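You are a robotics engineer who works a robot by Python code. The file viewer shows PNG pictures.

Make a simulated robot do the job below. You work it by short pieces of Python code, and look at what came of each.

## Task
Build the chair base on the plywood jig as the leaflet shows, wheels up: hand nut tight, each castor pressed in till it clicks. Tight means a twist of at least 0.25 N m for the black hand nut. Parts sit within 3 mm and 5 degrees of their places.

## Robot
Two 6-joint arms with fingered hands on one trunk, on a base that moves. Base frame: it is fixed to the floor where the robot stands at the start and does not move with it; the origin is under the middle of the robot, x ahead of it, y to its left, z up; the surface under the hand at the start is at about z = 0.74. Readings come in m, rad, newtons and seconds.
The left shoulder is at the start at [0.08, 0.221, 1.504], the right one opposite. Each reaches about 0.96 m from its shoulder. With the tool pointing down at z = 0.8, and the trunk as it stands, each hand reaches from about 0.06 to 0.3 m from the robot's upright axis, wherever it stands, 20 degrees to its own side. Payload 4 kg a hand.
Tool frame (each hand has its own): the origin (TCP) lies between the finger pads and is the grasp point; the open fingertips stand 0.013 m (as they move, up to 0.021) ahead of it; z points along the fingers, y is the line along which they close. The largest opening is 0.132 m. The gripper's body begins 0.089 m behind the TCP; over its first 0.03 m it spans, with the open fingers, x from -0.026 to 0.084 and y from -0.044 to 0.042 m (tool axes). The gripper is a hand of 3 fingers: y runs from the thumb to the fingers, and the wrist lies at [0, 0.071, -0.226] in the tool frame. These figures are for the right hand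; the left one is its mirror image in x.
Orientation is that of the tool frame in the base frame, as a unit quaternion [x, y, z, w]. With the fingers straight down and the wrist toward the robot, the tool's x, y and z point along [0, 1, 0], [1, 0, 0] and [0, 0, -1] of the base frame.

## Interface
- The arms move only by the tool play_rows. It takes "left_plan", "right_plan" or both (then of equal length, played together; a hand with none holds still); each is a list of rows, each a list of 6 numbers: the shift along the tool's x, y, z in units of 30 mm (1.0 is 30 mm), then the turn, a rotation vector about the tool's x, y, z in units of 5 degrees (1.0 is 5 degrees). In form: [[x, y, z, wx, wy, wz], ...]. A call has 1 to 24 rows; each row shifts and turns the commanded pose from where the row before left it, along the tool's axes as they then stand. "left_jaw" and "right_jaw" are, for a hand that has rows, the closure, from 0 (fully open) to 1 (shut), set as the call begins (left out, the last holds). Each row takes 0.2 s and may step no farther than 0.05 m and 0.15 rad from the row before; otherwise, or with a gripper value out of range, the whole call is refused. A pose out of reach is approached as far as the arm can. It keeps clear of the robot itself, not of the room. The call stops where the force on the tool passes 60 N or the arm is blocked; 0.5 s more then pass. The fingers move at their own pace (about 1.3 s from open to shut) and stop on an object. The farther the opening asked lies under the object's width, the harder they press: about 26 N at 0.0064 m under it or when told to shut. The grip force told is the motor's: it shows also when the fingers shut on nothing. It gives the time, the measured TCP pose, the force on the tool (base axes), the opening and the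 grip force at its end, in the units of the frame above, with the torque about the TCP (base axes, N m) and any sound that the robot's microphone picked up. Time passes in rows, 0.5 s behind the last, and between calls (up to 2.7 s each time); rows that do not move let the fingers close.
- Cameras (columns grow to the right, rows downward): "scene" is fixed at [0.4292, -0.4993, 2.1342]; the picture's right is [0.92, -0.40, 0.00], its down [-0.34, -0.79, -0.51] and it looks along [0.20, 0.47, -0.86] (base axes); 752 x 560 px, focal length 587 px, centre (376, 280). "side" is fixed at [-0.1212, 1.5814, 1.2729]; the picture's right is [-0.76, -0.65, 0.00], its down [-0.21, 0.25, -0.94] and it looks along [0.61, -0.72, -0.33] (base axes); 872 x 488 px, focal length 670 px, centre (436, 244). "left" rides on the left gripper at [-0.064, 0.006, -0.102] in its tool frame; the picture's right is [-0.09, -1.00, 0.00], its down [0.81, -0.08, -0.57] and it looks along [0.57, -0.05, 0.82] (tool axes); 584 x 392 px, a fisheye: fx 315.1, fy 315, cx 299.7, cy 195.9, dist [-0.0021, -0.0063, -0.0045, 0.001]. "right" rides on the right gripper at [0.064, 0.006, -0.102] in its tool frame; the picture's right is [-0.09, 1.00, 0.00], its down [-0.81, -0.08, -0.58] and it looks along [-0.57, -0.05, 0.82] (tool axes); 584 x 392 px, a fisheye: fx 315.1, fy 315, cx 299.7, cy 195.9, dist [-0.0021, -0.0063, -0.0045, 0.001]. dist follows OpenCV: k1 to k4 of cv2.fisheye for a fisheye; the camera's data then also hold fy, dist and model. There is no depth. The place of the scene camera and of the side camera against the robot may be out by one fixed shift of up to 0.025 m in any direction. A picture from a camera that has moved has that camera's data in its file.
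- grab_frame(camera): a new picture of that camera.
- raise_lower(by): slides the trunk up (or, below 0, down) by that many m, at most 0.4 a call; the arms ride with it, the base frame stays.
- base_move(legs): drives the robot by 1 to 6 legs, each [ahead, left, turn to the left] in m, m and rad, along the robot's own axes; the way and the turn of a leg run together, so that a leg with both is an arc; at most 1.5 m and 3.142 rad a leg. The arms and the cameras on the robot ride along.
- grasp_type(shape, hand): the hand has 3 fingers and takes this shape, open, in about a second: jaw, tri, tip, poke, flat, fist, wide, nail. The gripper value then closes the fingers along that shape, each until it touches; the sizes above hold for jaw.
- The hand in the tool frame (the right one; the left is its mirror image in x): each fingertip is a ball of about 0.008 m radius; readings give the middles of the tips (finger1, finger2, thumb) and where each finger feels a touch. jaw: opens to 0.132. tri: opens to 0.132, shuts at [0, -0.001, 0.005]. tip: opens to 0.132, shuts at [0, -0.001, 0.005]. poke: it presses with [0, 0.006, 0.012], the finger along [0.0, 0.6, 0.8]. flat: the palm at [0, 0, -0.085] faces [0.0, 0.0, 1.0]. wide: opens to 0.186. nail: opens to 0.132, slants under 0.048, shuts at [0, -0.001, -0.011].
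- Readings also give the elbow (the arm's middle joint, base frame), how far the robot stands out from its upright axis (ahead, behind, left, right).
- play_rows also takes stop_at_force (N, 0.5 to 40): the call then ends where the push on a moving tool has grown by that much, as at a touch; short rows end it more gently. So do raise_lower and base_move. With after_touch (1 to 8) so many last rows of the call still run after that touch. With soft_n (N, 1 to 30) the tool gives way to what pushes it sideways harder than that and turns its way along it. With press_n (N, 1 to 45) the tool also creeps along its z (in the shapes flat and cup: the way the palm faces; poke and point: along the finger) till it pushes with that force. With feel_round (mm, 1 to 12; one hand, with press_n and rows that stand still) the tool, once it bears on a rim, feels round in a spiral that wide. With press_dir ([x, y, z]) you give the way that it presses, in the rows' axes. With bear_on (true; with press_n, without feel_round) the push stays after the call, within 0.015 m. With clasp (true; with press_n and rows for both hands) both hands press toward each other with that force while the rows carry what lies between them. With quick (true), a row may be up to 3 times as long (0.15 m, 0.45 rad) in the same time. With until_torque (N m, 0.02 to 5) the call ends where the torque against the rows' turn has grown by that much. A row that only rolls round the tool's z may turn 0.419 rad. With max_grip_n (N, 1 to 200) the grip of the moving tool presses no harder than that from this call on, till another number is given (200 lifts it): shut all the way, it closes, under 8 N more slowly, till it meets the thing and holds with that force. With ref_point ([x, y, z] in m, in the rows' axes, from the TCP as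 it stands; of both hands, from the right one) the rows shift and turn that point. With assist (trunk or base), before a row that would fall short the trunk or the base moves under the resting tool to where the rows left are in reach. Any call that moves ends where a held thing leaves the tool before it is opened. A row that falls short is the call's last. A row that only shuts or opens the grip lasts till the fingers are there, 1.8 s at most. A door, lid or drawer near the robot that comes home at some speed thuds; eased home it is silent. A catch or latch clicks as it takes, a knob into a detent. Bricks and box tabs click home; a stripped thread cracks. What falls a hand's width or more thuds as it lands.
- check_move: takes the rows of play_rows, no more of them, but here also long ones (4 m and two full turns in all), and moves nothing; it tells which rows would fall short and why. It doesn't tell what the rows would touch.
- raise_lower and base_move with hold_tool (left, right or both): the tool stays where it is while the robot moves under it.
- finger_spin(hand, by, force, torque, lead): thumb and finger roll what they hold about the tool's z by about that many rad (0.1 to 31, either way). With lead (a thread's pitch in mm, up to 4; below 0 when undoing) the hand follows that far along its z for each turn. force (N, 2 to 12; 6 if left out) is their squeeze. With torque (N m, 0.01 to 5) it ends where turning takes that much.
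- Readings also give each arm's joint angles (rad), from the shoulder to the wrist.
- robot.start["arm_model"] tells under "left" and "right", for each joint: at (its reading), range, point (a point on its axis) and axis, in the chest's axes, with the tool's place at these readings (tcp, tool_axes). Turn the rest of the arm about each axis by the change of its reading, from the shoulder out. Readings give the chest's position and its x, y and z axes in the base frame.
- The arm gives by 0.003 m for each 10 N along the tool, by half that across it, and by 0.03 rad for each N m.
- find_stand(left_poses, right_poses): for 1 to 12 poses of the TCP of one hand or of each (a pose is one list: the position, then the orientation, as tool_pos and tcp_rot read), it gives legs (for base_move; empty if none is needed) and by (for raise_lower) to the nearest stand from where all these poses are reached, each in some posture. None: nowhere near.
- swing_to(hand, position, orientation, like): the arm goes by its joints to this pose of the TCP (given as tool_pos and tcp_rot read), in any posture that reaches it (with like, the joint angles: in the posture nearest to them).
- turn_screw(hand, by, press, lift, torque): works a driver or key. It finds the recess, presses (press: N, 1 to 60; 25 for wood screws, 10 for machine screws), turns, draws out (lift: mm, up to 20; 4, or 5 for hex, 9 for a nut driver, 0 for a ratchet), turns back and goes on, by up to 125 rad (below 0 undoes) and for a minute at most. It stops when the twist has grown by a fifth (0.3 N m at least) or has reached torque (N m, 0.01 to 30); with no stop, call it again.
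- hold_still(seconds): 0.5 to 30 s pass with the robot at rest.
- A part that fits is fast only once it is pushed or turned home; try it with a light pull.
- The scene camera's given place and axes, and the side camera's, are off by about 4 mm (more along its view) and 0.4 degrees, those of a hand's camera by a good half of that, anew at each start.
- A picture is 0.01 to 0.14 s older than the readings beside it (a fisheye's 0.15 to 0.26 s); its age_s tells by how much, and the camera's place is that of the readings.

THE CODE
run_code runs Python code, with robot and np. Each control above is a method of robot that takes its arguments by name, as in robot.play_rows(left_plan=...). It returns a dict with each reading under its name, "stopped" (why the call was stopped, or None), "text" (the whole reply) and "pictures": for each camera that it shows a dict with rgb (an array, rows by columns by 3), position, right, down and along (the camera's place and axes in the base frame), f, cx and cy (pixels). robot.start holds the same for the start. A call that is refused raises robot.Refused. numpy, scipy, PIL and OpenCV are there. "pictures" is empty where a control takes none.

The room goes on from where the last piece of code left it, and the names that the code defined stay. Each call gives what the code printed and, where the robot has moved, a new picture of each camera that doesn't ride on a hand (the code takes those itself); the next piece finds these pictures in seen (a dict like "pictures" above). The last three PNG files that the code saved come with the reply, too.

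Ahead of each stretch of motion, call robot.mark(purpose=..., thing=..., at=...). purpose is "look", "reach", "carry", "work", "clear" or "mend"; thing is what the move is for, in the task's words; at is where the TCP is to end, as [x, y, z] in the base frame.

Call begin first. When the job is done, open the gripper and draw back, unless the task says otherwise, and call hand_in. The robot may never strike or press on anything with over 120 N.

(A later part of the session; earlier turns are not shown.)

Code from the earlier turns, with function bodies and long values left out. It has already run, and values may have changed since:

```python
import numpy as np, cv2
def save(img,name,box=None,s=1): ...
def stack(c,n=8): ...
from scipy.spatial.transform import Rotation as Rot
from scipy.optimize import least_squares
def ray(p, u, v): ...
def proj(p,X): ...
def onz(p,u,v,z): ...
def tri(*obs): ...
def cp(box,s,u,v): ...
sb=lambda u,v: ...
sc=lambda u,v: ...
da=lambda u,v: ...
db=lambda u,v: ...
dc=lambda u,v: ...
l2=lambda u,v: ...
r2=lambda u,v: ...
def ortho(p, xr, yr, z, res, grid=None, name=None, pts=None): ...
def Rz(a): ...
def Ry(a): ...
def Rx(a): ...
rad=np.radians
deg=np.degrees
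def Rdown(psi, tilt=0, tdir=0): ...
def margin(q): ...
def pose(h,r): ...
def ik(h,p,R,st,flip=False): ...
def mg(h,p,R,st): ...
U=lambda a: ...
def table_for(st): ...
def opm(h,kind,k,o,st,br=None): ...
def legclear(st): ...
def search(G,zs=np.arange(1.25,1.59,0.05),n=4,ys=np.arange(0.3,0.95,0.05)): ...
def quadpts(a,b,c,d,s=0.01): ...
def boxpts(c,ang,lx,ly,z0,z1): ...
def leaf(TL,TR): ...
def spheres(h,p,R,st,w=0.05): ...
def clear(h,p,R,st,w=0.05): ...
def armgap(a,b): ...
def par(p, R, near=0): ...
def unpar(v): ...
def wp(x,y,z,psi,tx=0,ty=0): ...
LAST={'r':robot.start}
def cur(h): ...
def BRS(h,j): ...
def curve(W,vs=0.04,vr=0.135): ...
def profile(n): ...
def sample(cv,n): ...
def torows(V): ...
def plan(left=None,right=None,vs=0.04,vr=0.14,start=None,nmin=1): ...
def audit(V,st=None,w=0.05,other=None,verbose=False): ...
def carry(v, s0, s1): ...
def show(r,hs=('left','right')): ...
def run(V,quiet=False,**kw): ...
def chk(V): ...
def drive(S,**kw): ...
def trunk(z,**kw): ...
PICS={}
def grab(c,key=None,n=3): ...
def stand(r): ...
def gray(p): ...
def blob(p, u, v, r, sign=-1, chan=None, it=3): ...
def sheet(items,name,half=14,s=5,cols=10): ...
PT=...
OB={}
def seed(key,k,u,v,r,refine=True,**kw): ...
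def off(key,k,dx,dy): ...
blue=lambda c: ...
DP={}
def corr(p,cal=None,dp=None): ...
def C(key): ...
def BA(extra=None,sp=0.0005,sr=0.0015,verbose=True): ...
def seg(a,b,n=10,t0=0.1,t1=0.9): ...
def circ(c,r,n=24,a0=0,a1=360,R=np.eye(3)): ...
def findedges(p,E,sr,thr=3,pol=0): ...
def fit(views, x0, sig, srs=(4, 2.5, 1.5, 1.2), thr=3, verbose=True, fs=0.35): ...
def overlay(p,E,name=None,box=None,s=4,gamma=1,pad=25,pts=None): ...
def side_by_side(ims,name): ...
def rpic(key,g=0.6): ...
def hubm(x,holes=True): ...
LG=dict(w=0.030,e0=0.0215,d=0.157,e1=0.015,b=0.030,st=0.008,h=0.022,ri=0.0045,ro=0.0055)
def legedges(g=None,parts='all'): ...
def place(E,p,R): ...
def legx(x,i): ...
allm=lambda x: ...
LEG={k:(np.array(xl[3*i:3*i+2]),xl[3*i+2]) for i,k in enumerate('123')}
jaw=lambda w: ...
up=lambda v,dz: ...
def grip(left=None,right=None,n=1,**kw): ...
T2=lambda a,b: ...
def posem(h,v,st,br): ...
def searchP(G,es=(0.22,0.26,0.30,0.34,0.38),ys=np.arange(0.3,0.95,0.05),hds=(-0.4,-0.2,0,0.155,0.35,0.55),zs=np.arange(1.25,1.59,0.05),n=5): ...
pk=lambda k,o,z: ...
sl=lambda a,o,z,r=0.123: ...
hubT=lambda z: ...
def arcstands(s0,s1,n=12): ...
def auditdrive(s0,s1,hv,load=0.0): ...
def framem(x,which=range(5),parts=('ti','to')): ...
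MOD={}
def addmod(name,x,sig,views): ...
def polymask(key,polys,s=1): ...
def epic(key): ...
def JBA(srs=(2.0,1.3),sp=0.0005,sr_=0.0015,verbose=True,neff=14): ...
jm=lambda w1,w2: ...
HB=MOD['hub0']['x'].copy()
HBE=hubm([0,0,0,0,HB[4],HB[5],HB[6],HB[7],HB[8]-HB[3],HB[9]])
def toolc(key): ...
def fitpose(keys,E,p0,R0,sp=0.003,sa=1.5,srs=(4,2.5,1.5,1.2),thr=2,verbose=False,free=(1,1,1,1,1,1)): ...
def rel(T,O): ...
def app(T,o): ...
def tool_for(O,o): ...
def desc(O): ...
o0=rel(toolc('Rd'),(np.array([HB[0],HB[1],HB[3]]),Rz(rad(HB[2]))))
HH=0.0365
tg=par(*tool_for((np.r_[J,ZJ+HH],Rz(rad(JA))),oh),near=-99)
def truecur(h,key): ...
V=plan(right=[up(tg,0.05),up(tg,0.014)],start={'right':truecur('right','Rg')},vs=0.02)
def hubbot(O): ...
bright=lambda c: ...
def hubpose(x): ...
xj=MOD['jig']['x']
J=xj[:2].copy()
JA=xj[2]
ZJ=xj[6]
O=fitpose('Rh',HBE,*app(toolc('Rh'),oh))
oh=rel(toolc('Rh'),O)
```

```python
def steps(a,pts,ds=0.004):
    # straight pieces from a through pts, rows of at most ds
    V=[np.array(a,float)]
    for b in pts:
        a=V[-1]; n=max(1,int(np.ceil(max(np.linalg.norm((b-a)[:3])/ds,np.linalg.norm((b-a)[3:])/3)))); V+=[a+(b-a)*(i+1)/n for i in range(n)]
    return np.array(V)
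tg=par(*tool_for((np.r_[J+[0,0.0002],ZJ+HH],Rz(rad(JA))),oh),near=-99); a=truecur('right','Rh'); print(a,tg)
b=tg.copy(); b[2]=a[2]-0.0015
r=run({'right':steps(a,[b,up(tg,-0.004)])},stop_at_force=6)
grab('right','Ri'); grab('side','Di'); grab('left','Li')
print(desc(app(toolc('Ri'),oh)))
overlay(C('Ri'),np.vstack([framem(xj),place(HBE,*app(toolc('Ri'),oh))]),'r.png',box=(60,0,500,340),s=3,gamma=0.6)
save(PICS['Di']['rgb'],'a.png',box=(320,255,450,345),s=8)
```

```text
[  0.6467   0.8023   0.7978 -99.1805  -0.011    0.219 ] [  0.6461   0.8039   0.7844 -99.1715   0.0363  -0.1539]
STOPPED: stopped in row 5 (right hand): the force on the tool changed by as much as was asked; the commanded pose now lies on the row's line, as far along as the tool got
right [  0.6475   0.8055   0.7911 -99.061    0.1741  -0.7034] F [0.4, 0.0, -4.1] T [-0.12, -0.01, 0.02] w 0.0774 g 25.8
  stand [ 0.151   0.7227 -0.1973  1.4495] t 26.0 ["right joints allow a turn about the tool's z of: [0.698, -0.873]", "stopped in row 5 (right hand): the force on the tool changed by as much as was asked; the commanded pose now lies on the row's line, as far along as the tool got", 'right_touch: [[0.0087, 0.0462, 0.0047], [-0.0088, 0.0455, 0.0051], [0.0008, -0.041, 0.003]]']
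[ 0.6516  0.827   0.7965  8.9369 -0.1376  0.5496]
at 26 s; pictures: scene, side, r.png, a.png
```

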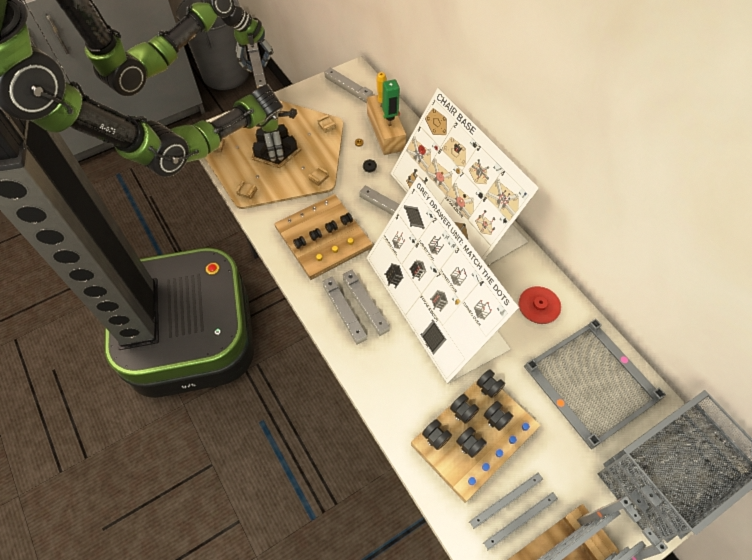

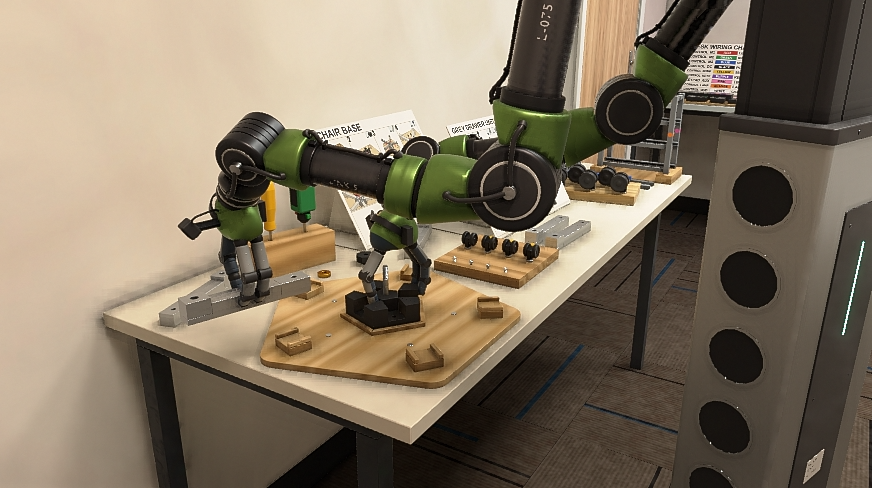

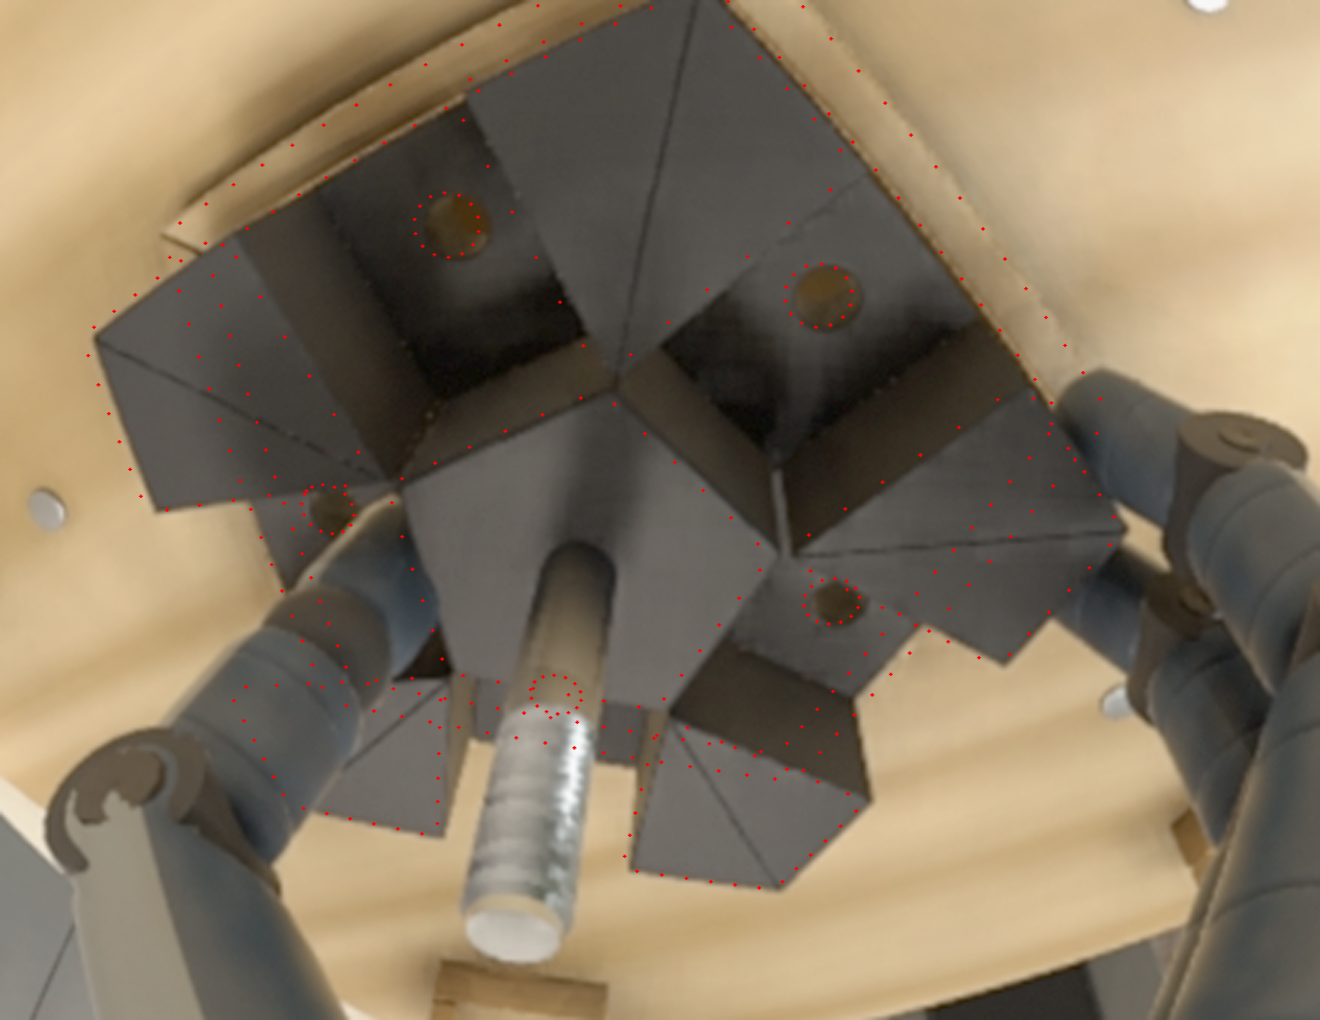

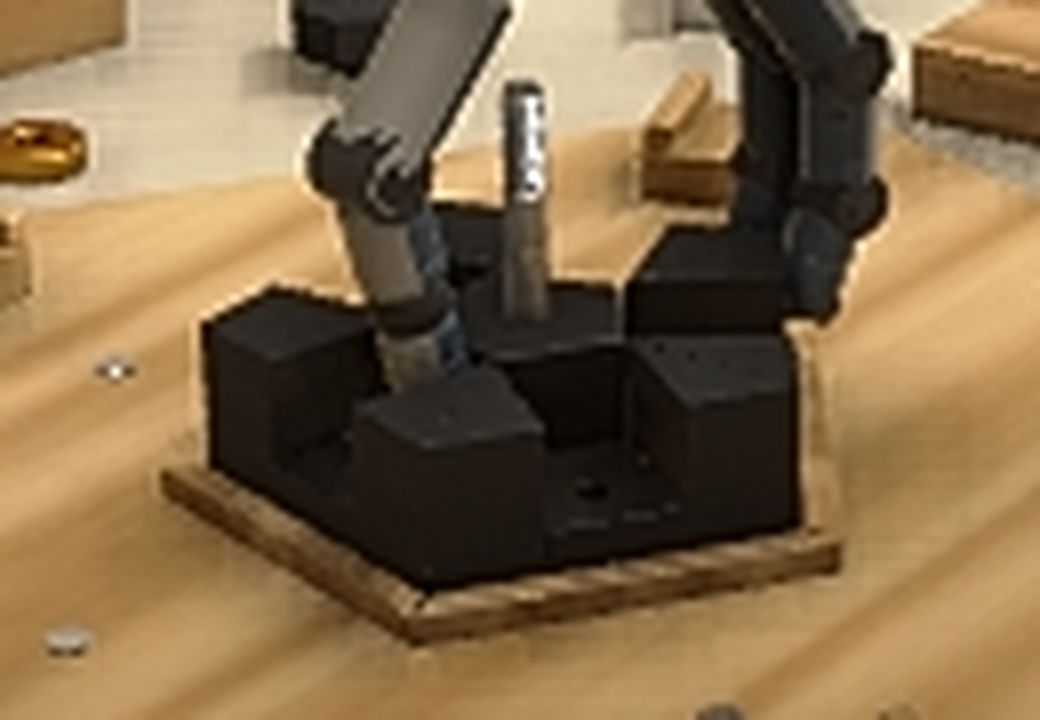

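```python
PICS['Li2']=dict(PICS['Lg'],rgb=PICS['Li']['rgb'],mask=PICS['Lh2']['mask']); DP['Li2']=DP['Lg']
O=fitpose('Ri',HBE,*app(toolc('Ri'),oh),sa=3); print(desc(O)); oh2=rel(toolc('Ri'),O); print(oh[0],oh2[0])
overlay(C('Ri'),None,'r.png',box=(90,0,440,150),s=4.4,gamma=0.8,pts=[PT['s%d'%i] for i in range(5)])
overlay(C('Li2'),np.vstack([framem(xj),hubbot(O)]),'l.png',box=(210,260,350,360),s=10,gamma=0.7)
overlay(C('Di'),np.vstack([framem(xj),hubbot(O)]),'a.png',s=10,gamma=0.7,pad=10)
```

```text
[0.6509 0.8256 0.7966 8.8411 0.07   0.2174]
[ 0.0007 -0.0218 -0.0057] [ 0.0002 -0.0203 -0.0057]
at 26 s; pictures: r.png, l.png, a.png
```

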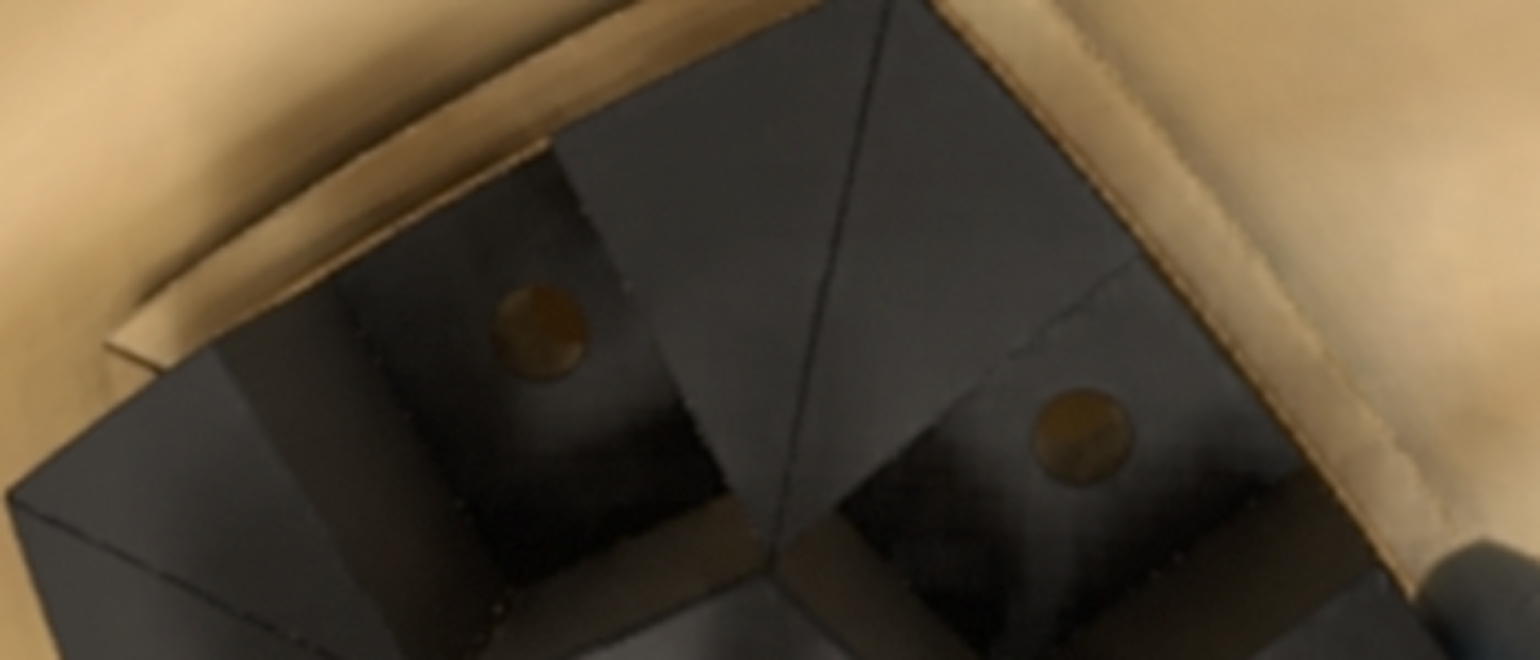

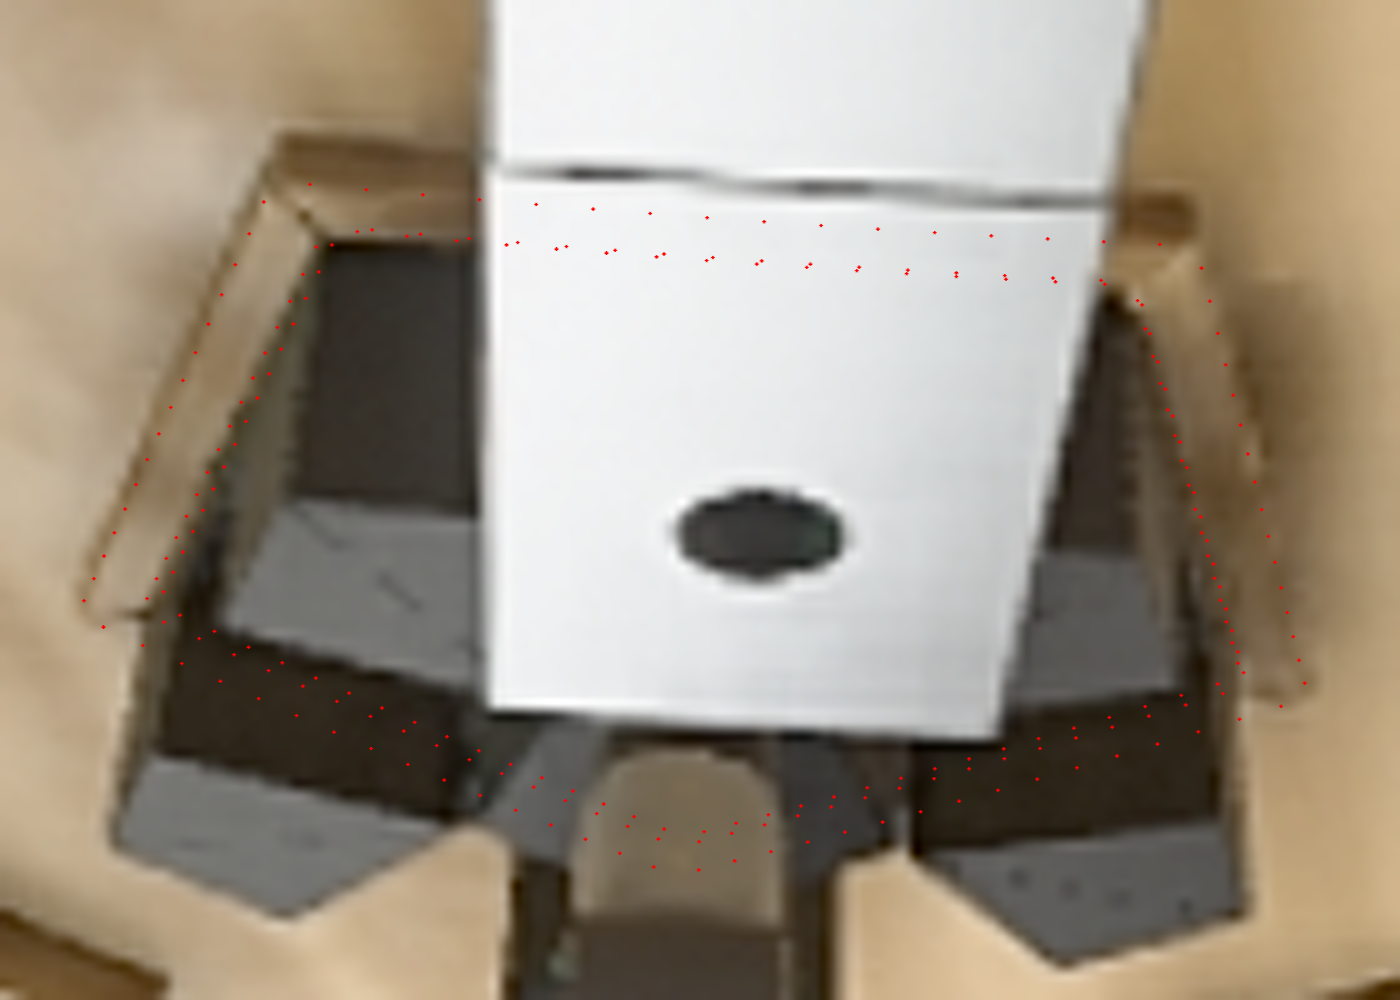

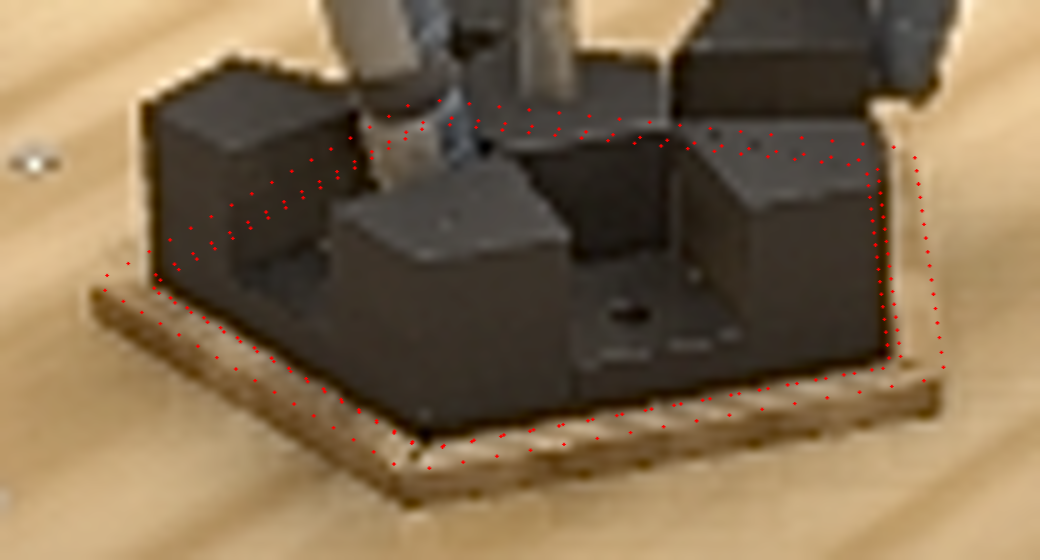

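```python
def loc(key,edges=None,pts=None,srs=(3,2,1.3),sp=0.0006,sr_=0.0017,thr=2,verbose=True,neff=20):
    # true place of a hand picture from known edges (world) and points {world point: pixel}
    DP[key]=np.zeros(6); rob=lambda e,c:np.sign(e)*c*np.sqrt(np.log1p((e/c)**2)); sg=np.r_[[sp]*3,[sr_]*3]
    for sr in srs:
        if edges is not None: q,n,ok=findedges(epic(key),edges,sr,thr); w=np.sqrt(min(1,neff/max(1,ok.sum())))
        def res(y):
            p=corr(PICS[key],dp=y*sg); R=[y]
            if edges is not None: R.append(w*rob(((proj(p,edges[:,:3])-q)*n).sum(1)[ok]/(0.25*max(1,sr/1.3)),2))
            if pts: R.append(rob((proj(p,np.array([a for a,b in pts]))-np.array([b for a,b in pts])).ravel()/0.35,2.5))
            return np.concatenate(R)
        s=least_squares(res,DP[key]/sg); DP[key]=s.x*sg
    if verbose:
        print('loc',key,(DP[key][:3]*1e3).round(2),deg(DP[key][3:]).round(2),'chi2',round(2*s.cost,1),end=' ')
        if edges is not None: print('edges',int(ok.sum()),len(ok),'med',np.median(np.abs(((proj(C(key),edges[:,:3])-q)*n).sum(1)[ok])).round(2),end=' ')
        if pts: print('pts',(proj(C(key),np.array([a for a,b in pts]))-np.array([b for a,b in pts])).round(1).tolist(),end='')
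        print()
seed('Ri','s1',60+47/3,509/3,6,sign=1,chan=bright)
E=np.vstack([framem(xj,[0],('to',))[2:],framem(xj,[4],('to',))])
cn=np.r_[J+xj[5]/np.cos(rad(36))*U(JA+36),xj[3]]
loc('Ri',E,[(PT['s1'],OB['Ri','s1']),(cn,(90+106/4.4,343/4.4))])
O=fitpose('Ri',HBE,*app(toolc('Ri'),oh2),sa=3); print(desc(O),'bottom centre',O[0]-O[1][:,2]*HH,'frame',J,xj[3])
print('left cam',desc(fitpose('Li2',HBE[HBE[:,2]>-0.001],*O,free=(1,1,1,0,0,1),srs=(2,1.3))))
overlay(C('Ri'),np.vstack([framem(xj,[0,4]),place(HBE,*O)]),'r.png',box=(90,0,440,150),s=4.4,gamma=0.8)
```

```text
loc Ri [-1.33 -0.06 -0.96] [-0.04  0.02 -0.16] chi2 58.8 edges 22 30 med 0.14 pts [[0.3, -0.1], [-1.8, -0.9]]
[0.6496 0.8255 0.7956 8.6774 0.0905 0.2679] bottom centre [0.6496 0.8254 0.7591] frame [0.6502 0.8251] 0.7609723826366105
left cam [0.6497 0.8254 0.7954 9.2043 0.088  0.2687]
at 26 s; pictures: r.png
```

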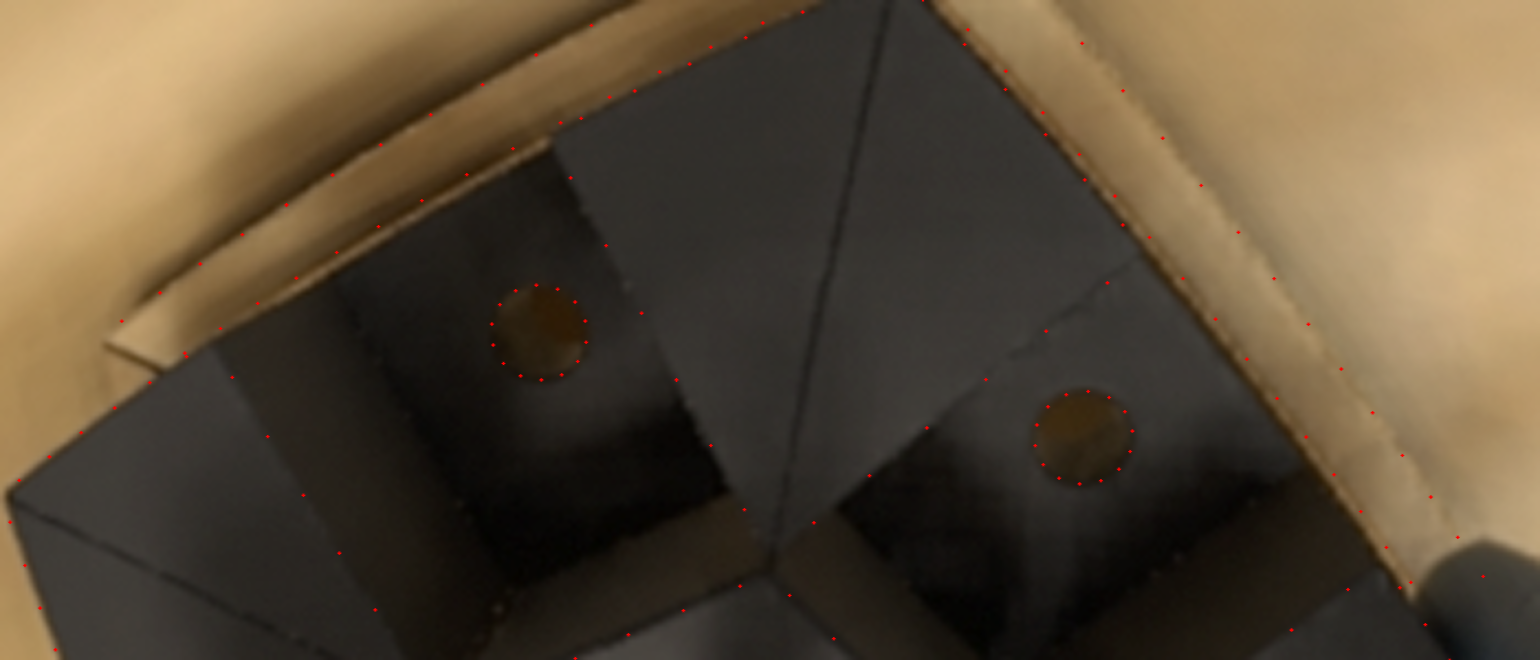

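```python
a=cur('right'); b=a+[0.0005,-0.0003,-0.002,0,0,0.2]
r=run({'right':steps(a,[b,up(b,-0.008)],0.003)},stop_at_force=6)
grab('right','Rj'); grab('side','Dj')
O=fitpose('Rj',HBE,*app(toolc('Rj'),oh2),sa=3); print(desc(O))
overlay(C('Dj'),np.vstack([framem(xj),place(HBE,np.r_[J,ZJ+HH],Rz(rad(JA)))]),'a.png',s=10,gamma=0.7,pad=10)
```

```text
STOPPED: stopped in row 4 (right hand): the force on the tool changed by as much as was asked; the commanded pose now lies on the row's line, as far along as the tool got
right [  0.6477   0.8061   0.7858 -99.061   -0.1323  -0.2194] F [-0.2, -2.9, -2.9] T [-0.12, 0.01, 0.04] w 0.0774 g 25.8
  stand [ 0.151   0.7223 -0.1973  1.4494] t 27.4 ["right joints allow a turn about the tool's z of: [0.698, -0.873]", "stopped in row 4 (right hand): the force on the tool changed by as much as was asked; the commanded pose now lies on the row's line, as far along as the tool got", 'right_touch: [[0.0091, 0.0456, 0.0056], [-0.0088, 0.0454, 0.0045], [0.0003, -0.0409, 0.0026]]']
[ 0.6508  0.8264  0.7919  8.8481 -0.0095 -0.064 ]
at 27 s; pictures: scene, side, a.png
```

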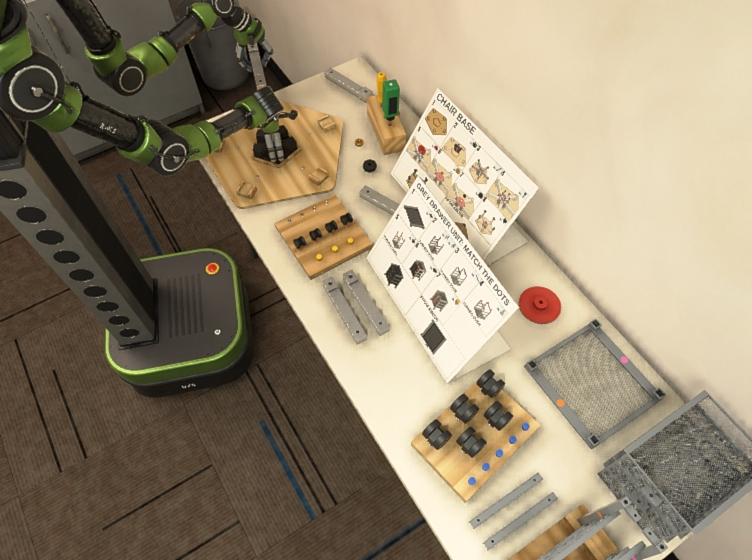

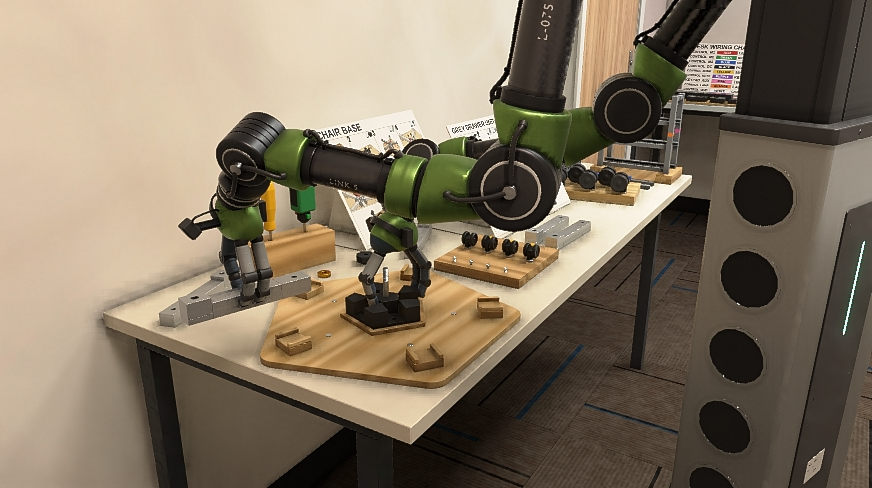

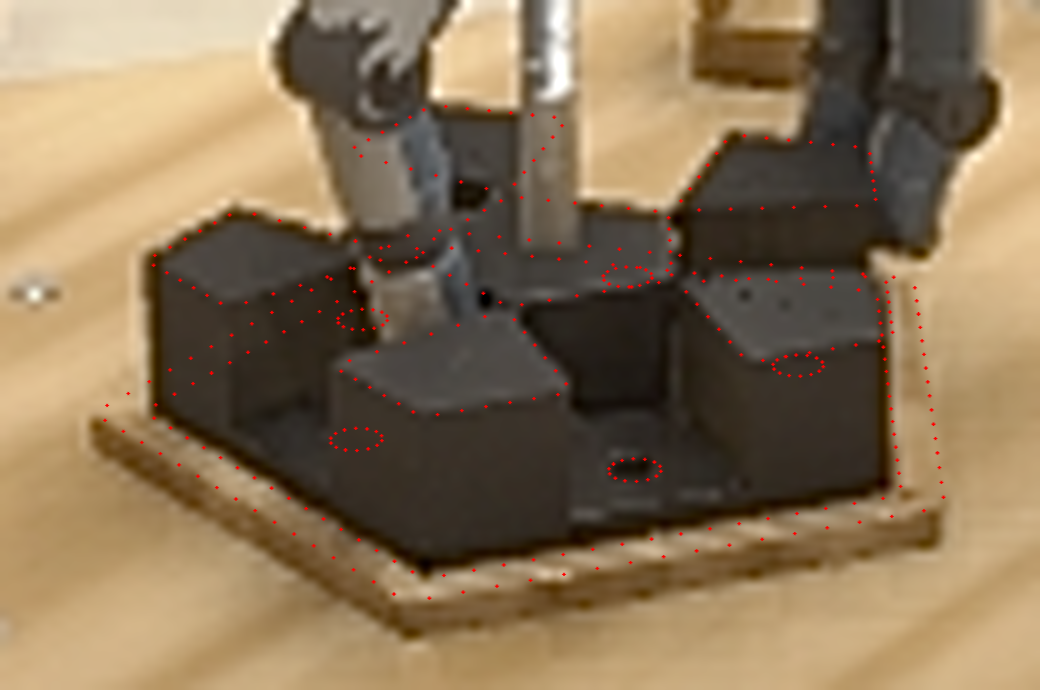

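```python
xl=MOD['legs0']['x']; ZL=xl[9]; LG.update(w=0.0296,e0=0.021,d=0.157,e1=0.0177,b=0.0355,st=0.008,ri=0.0042,ro=0.0057); LE=legedges()
LEG.update({k:(np.array(xl[3*i:3*i+2]),xl[3*i+2]) for i,k in enumerate('123')}); legs={k:(c+0.08*U(a),a) for k,(c,a) in LEG.items()}
legO=lambda k:(np.r_[LEG[k][0],ZL],Rz(rad(LEG[k][1])))
ol=rel(toolc('Ld'),legO('1')); print(ol[0])
PICS['Lg2']=dict(PICS['Lg'],mask=None); DP['Lg2']=DP['Lg']
O=fitpose('Lg2',LE,*app(toolc('Lg2'),ol),verbose=True); ol=rel(toolc('Lg2'),O); print(ol[0],desc(O))
HC=J+[0.0,0.0005]; HA=JA; ZH=0.7905
slotO=lambda i,dz=0,dr=0:(np.r_[HC+(0.043+dr)*U(HA+72*i),ZH+dz],Rz(rad(HA+72*i)))
tL=par(*tool_for(slotO(1),ol),near=171); print(tL)
a=cur('right'); pR=pk('3',-270,0.83); print(pR)
Vr=plan(right=[up(a,0.045),up(a,0.085)+[-0.003,-0.02,0,0,0,0],wp(0.66,0.55,0.885,-135),wp(0.69,0.27,0.865,-168),pR],vs=0.04)['right']; n=len(Vr)-1; print(n)
aL=truecur('left','Lg')
Vl=sample(curve([aL,up(tL,0.065)+[0.002,0.015,0,0,0,0],up(tL,0.032)]),11)
Vr=np.vstack([Vr[:1]]*2+[Vr]); Vl=np.vstack([Vl[:1]]*(len(Vr)-len(Vl))+[Vl]); V={'left':Vl,'right':Vr}; audit(V,w=0.1)
```

```text
[ 0.0799  0.0011 -0.0053]
fit [0.00053, -0.00202, -0.00071, -1.6231, -0.73301, 0.50389] 
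  sd [6e-05, 5e-05, 9e-05, 0.15505, 0.56066, 0.03278] [(90, 130, 0.33)]
[ 0.0818  0.0003 -0.0046] [ 0.6772  0.999   0.8742 81.3845 -1.      1.3506]
[  0.6707   0.9488   0.7881 170.5252  -0.9042   1.7103]
[   0.6966    0.2127    0.83   -172.772     0.        0.    ]
19
left: 21 rows, joint margin 0.17 (row 21, joint 5), max step 0.05, clear 0.235 holder (row 21), end q [ 0.29 -0.13  1.76  0.17 -0.97  2.83]
right: 21 rows, joint margin 0.63 (row 15, joint 5), max step 0.16, clear 0.044 leafD (row 21), end q [ 0.38  0.41  1.1   0.51 -1.    2.27]
   arm gap 0.169 (row 5)
at 27 s; pictures: none, as the robot has not moved
```

```python
o_=rel(toolc('Ld'),legO('1'))
for k in ['Ld','Le','Lf','Lg2','Lh','Li']:
    O=fitpose(k,LE,*app(toolc(k),o_)); o=rel(toolc(k),O); print(k,o[0],deg(Rot.from_matrix(o_[1].T@o[1]).as_rotvec()).round(2))
ims=[overlay(C(k),place(LE,*app(toolc(k),o_)),box=(245,0,390,345),s=3) for k in ['Le','Lf','Lg2']]
side_by_side(ims,'a.png')
overlay(C('Dj'),place(LE,*app(toolc('Lg2'),o_)),'b.png',s=8)
```

```text
Ld [ 0.0802  0.0011 -0.005 ] [-0.01  0.43 -0.03]
Le [ 0.0807  0.002  -0.0057] [-2.03  1.02  0.41]
Lf [ 0.0804  0.0008 -0.0055] [-2.29  1.12  0.5 ]
Lg2 [ 0.0818  0.0003 -0.0046] [-0.98  1.48  0.51]
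Lh [ 0.0822  0.0012 -0.0056] [-0.86  2.13 -0.55]
Li [ 0.0813  0.0009 -0.0065] [ 0.29 -0.42  0.05]
at 27 s; pictures: a.png, b.png
```

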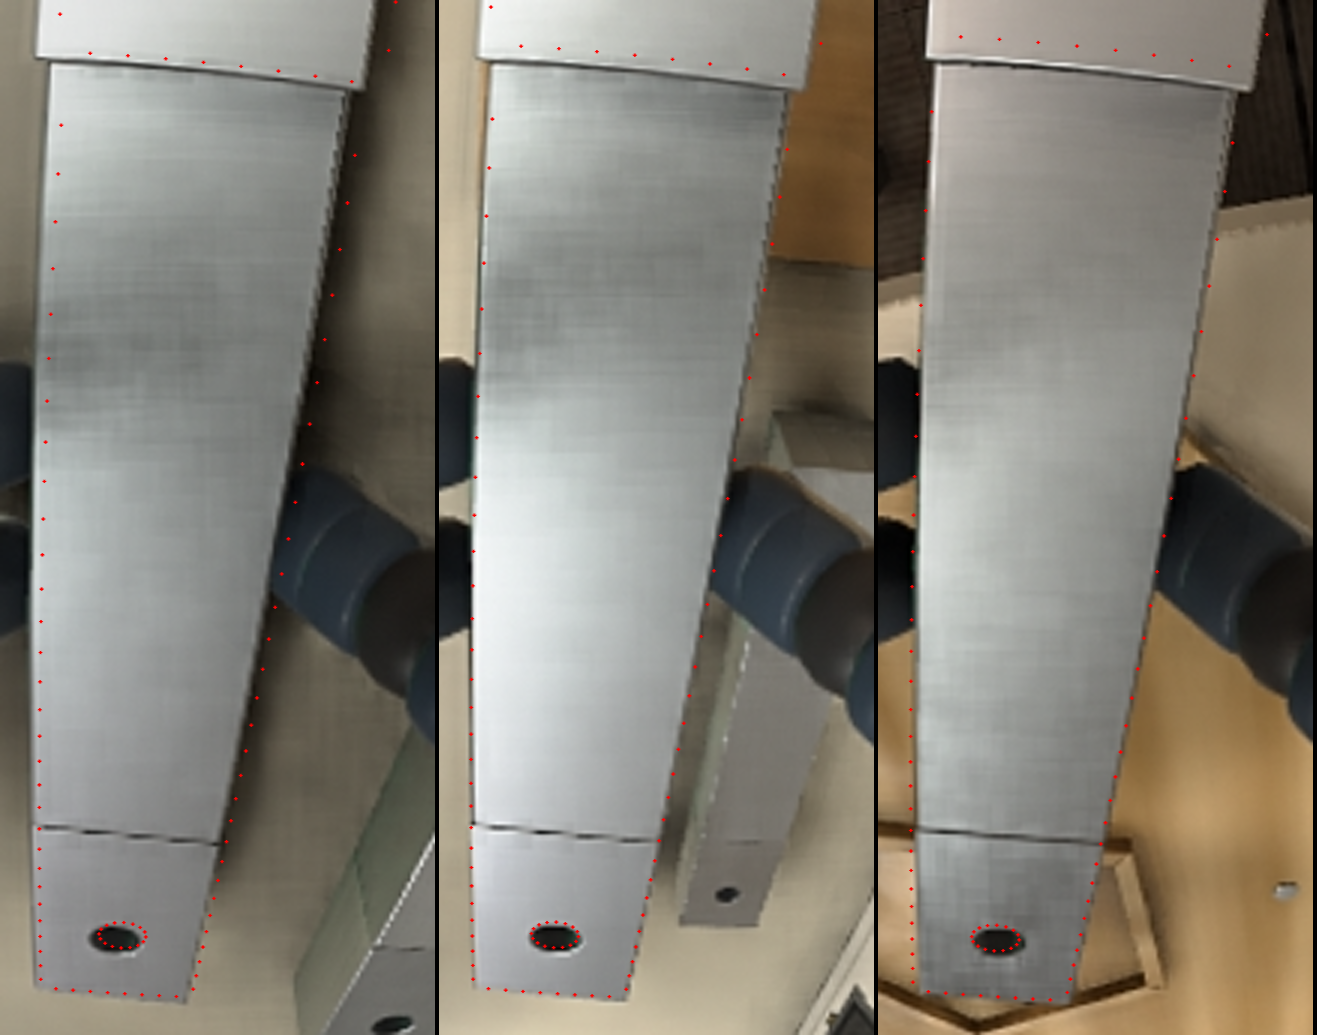

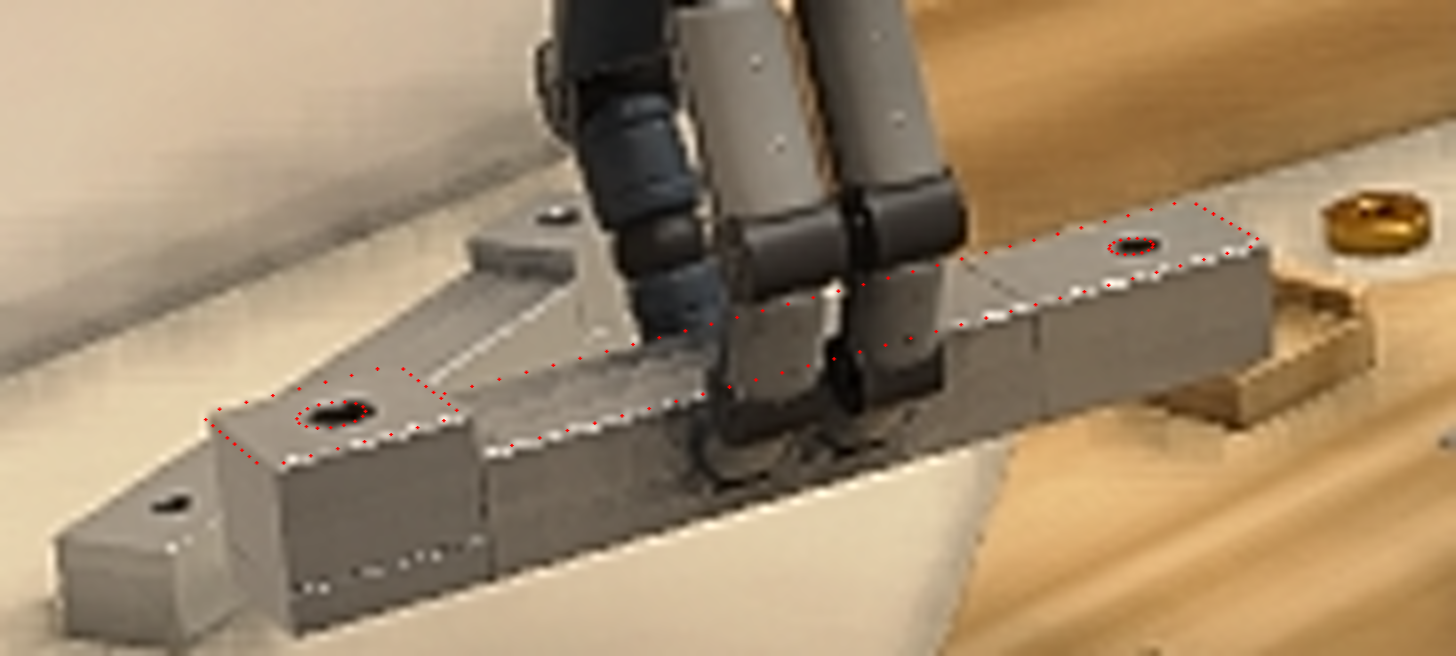

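```python
def camT(p):
    A=np.array([p['right'],p['down'],p['along']],float).T; u_,_,vt=np.linalg.svd(A); return np.array(p['position'],float),u_@vt
for k,p in PICS.items():
    if p['cam'] in('left','right'):
        o=rel(p['tool'],camT(p)); print(k,o[0]*1e3,deg(Rot.from_matrix(o[1]).as_rotvec()).round(2))
x=robot.grab_frame(camera='left'); print(x.keys()); print(x['text']); print(LAST['r']['left_tool_pos'])
```

```text
L0 [ -62.5697    3.8879 -102.537 ] [-26.67  28.99 -92.  ]
R0 [  63.1       6.7126 -101.6194] [-26.53 -29.06  92.01]
La [-66.4709   5.2095 -99.6954] [-26.53  29.12 -92.22]
Ra [  63.3425    7.1317 -102.5473] [-26.51 -29.16  92.05]
Lb [ -63.1867    6.6351 -101.3   ] [-26.46  29.1  -92.09]
Rb [  63.3924    5.4091 -103.1416] [-26.51 -29.08  92.05]
Lc [ -65.3129    5.0413 -101.5233] [-26.57  29.02 -92.04]
Rc [  64.0222    5.0487 -102.7168] [-26.54 -29.02  92.02]
Ld [ -65.5881    7.2019 -101.5657] [-26.54  29.01 -91.93]
Rd [  63.375     5.3936 -103.0475] [-26.64 -29.12  91.88]
Le [ -65.5726    7.1031 -101.566 ] [-26.59  29.01 -91.95]
Re [  63.5907    5.2685 -101.5314] [-26.44 -29.24  92.06]
Lf [ -64.8051    6.5665 -101.3896] [-26.38  29.09 -92.08]
Rf [  65.1148    6.9153 -101.4131] [-26.67 -29.16  92.05]
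Lg [-64.1338   6.4807 -99.6371] [-26.64  29.1  -92.06]
Rg [  63.8533    6.2973 -100.7463] [-26.51 -29.15  91.97]
Lh [ -64.186     4.7213 -101.6284] [-26.51  29.09 -91.94]
Rh [  64.955     6.2183 -101.3464] [-26.58 -29.2   91.93]
Lh2 [-64.1338   6.4807 -99.6371] [-26.64  29.1  -92.06]
Ri [  64.4635    6.6749 -101.1123] [-26.6  -29.21  92.01]
Li [ -64.186     4.7213 -101.6284] [-26.52  29.1  -91.96]
Li2 [-64.1338   6.4807 -99.6371] [-26.64  29.1  -92.06]
Rj [  64.1838    6.4617 -101.6819] [-26.56 -29.2   92.09]
Lg2 [-64.1338   6.4807 -99.6371] [-26.64  29.1  -92.06]
dict_keys(['stopped', 'text', 'taken', 'pictures'])
taken
[0.6906, 1.0803, 0.8679]
at 27 s; pictures: none, as the robot has not moved
```

```python
MOUNT={'right':(np.array([0.0641,0.0059,-0.1017]),Rot.from_rotvec(rad([-26.55,-29.11,92.02])).as_matrix()),
       'left':(np.array([-0.0641,0.0059,-0.1017]),Rot.from_rotvec(rad([-26.55,29.11,-92.02])).as_matrix())}
def fuse(p):
    if p.get('fused') or p['cam'] not in MOUNT: return p
    m=MOUNT[p['cam']]; a=tool_for(camT(p),m); b=p['tool']
    T=((a[0]+b[0])/2,Rot.from_matrix([a[1],b[1]]).mean([0.65,0.35]).as_matrix()); c=app(T,m)
    p.update(tool=T,position=c[0],right=c[1][:,0],down=c[1][:,1],along=c[1][:,2],fused=True); return p
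for k in PICS: fuse(PICS[k])
_grab=grab
def grab(c,key=None,n=3): return fuse(_grab(c,key,n))
DP.clear()
JBA(srs=(3,2,1.3),sp=0.0005)
xj=MOD['jig']['x']; J=xj[:2].copy(); JA=xj[2]; ZJ=xj[6]; DP['Lg2']=DP['Lg']
xl=MOD['legs0']['x']; ZL=xl[9]; LEG.update({k:(np.array(xl[3*i:3*i+2]),xl[3*i+2]) for i,k in enumerate('123')}); legs={k:(c+0.08*U(a),a) for k,(c,a) in LEG.items()}
o_=rel(toolc('Ld'),legO('1'))
for k in ['Ld','Le','Lf','Lg2','Lh','Li']:
    O=fitpose(k,LE,*app(toolc(k),o_),sa=0.7); o=rel(toolc(k),O); print(k,o[0],deg(Rot.from_matrix(o_[1].T@o[1]).as_rotvec()).round(2))
```

```text
chi2 399 shift [-0.0037 10.1417 -6.8488]
left [1.1 1.7 1.2] [ 0.12 -0.17  0.09] +- [0.5 0.7 0.9] [0.07 0.07 0.07]
right [-2.5  0.8 -2.4] [-0.   -0.11 -0.02] +- [0.5 0.9 0.8] [0.09 0.08 0.07]
scene [-5.2 -3.5 18.2] [-0.02 -0.01  0.07] +- [4.3 3.5 3. ] [0.13 0.16 0.1 ]
side [-7.5  7.1 -5.7] [ 0.06  0.03 -0.07] +- [2.6 2.8 3. ] [0.11 0.1  0.11]
jig [0.6506, 0.8249, 8.8964, 0.7617, 0.059, 0.0661, 0.7542] 
    +- [0.0005, 0.0005, 0.1191, 0.0011, 0.0001, 0.0001, 0.0011]
hub0 [0.6989, 0.0005, 8.2654, 0.7793, 0.0578, 0.0156, 0.0205, 0.0428, 0.7557, 0.0045] 
    +- [0.0005, 0.0004, 0.0874, 0.0011, 0.0001, 0.0001, 0.0001, 0.0001, 0.0011, 0.0001]
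legs0 [0.5811, 0.1554, 98.7465, 0.6441, 0.1332, 95.2333, 0.7073, 0.1327, 97.2311, 0.7659, 0.0296, 0.0211, 0.157, 0.0176, 0.0355, 0.0082, 0.0042, 0.0057] 
    +- [0.0004, 0.0004, 0.0807, 0.0004, 0.0004, 0.0814, 0.0004, 0.0004, 0.0925, 0.001, 0.0001, 0.0002, 0.0003, 0.0002, 0.0002, 0.0002, 0.0001, 0.0001]
{'L0 pts': 1, 'Ra pts': 0, 'Rb pts': 1, 'Rc pts': 3, 'Sa pts': 4, 'La pts': 0, 'Lb pts': 1, 'Lc pts': 4, 'D0 pts': 9, 'S0 pts': 2, 'Lg pts': 1, 'Rh pts': 2, 'Ri pts': 0, 'Lg jig': 12, 'Rg jig': 7, 'D0 jig': 12, 'S0 jig': 9, 'Rh jig': 35, 'Rb hub0': 13, 'Rc hub0': 13, 'Rd hub0': 22, 'Sa hub0': 11, 'Lc hub0': 14, 'L0 legs0': 16, 'Lb legs0': 24, 'Lc legs0': 23, 'Ra legs0': 14, 'Rb legs0': 14, 'Rc legs0': 18, 'La legs0': 27, 'Ld legs0': 24, 'S0 legs0': 17}
{'L0': [-0.1, -0.1, -0.1, -0.02, -0.01, -0.07], 'La': [-0.1, 0.1, -0.2, 0.04, 0.02, -0.02], 'Lb': [1.0, -0.4, -0.4, -0.02, -0.05, 0.03], 'Lc': [-0.7, -0.2, 1.0, -0.11, 0.01, 0.01], 'Ld': [-0.4, 0.1, -0.2, 0.04, 0.04, -0.0], 'Lg': [0.2, 0.1, -0.0, 0.01, -0.04, 0.02], 'Ra': [-0.4, 0.1, 0.2, 0.04, 0.04, 0.03], 'Rb': [1.0, -0.5, 0.1, 0.0, -0.09, 0.02], 'Rc': [0.3, 0.8, -0.0, -0.02, 0.0, -0.03], 'Rd': [-0.5, 0.3, -0.3, -0.02, 0.03, -0.01], 'Rg': [-0.0, 0.5, -0.3, 0.04, 0.0, 0.04], 'Rh': [0.1, -0.2, 0.9, 0.02, 0.01, -0.07], 'Ri': [-0.3, -0.5, -0.4, -0.04, 0.01, 0.02]}
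Ld [ 0.0819 -0.0007 -0.005 ] [-0.07  0.41 -0.  ]
Le [ 0.0823  0.0002 -0.0057] [-0.93  0.96  0.37]
Lf [ 0.0824  0.0002 -0.0054] [-0.11  0.75  0.24]
Lg2 [ 0.0824 -0.0005 -0.006 ] [-0.6   1.21  0.36]
Lh [ 0.0824 -0.0007 -0.0061] [-0.61  1.28  0.42]
Li [ 0.0824 -0.0009 -0.0056] [-0.3   0.75  0.23]
at 27 s; pictures: none, as the robot has not moved
```

```python
def inhand(key,E,o0,tilt=0.3,sp=0.003,yaw=1.5,srs=(4,2.5,1.5,1.2),verbose=True):
    T=toolc(key); O=fitpose(key,E,*app(T,o0),sp=sp,sa=1,free=(1,1,1,tilt,tilt,yaw),srs=srs); o=rel(T,O)
    if verbose: print('in hand',key,(o[0]*1e3).round(1),deg(Rot.from_matrix(o0[1].T@o[1]).as_rotvec()).round(2),'world',desc(O))
    return o
ol=inhand('Lg2',LE,o_)
HC=J+[0.0,0.0005]; HA=JA; ZH=0.791
tL=par(*tool_for(slotO(1),ol),near=171); print(tL)
a=cur('right'); pR=pk('3',-270,0.83)
Vr=plan(right=[up(a,0.045),up(a,0.085)+[-0.003,-0.02,0,0,0,0],wp(0.66,0.55,0.885,-135),wp(0.69,0.27,0.865,-168),pR],vs=0.04)['right']
Vl=sample(curve([truecur('left','Lg'),up(tL,0.065)+[0.002,0.015,0,0,0,0],up(tL,0.032)]),11)
Vr=np.vstack([Vr[:1]]*2+[Vr]); Vl=np.vstack([Vl[:1]]*(len(Vr)-len(Vl))+[Vl]); V={'left':Vl,'right':Vr}; audit(V,w=0.1)
robot.mark(purpose='carry',thing='first leg (right hand lets go of the hub and goes for the next leg)',at=tL[:3].tolist())
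r=run(V,right_jaw=jaw(0.098)); print(up(tL,0.032),pR)
grab('left','Lk');grab('right','Rk');grab('side','Dk');grab('scene','Sk')
overlay(C('Lk'),np.vstack([place(HBE,np.r_[HC,ZH],Rz(rad(HA))),framem(xj)]),'l.png',box=(130,180,440,392),s=5,gamma=0.6)
overlay(C('Rk'),allm(xl),'r.png',box=(0,0,584,392),s=2)
```

```text
in hand Lg2 [82.2 -0.7 -6.3] [-0.2   0.33  0.27] world [ 0.6776  0.9985  0.8751 81.2868 -0.3468  0.1791]
[  0.6699   0.9491   0.7853 170.7196  -0.3341   0.489 ]
left: 21 rows, joint margin 0.19 (row 21, joint 5), max step 0.05, clear 0.236 holder (row 21), end q [ 0.3  -0.14  1.75  0.2  -0.95  2.81]
right: 21 rows, joint margin 0.63 (row 15, joint 5), max step 0.16, clear 0.044 leafD (row 21), end q [ 0.38  0.42  1.09  0.52 -1.    2.27]
   arm gap 0.169 (row 5)
left [  0.6705   0.9478   0.8178 170.4324  -0.2219   0.2624] F [0.4, -0.8, -2.8] T [0.05, -0.01, 0.0] w 0.0274 g 25.9
right [   0.6987    0.2112    0.8298 -172.7816    0.3236    0.0204] F [0.0, 0.4, 0.4] T [0.0, 0.0, 0.0] w 0.0974 g 0.2
  stand [ 0.1507  0.7209 -0.1974  1.45  ] t 33.8 ["left joints allow a turn about the tool's z of: [1.92, 0.0]", "right joints allow a turn about the tool's z of: [0.524, -1.222]", 'left_touch: [[-0.0119, 0.0145, 0.0039], [0.011, 0.015, 0.0032], [-0.0003, -0.016, 0.0026]]']
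[  0.6699   0.9491   0.8173 170.7196  -0.3341   0.489 ] [   0.6972    0.212     0.83   -172.7689    0.        0.    ]
at 34 s; pictures: scene, side, l.png, r.png
```

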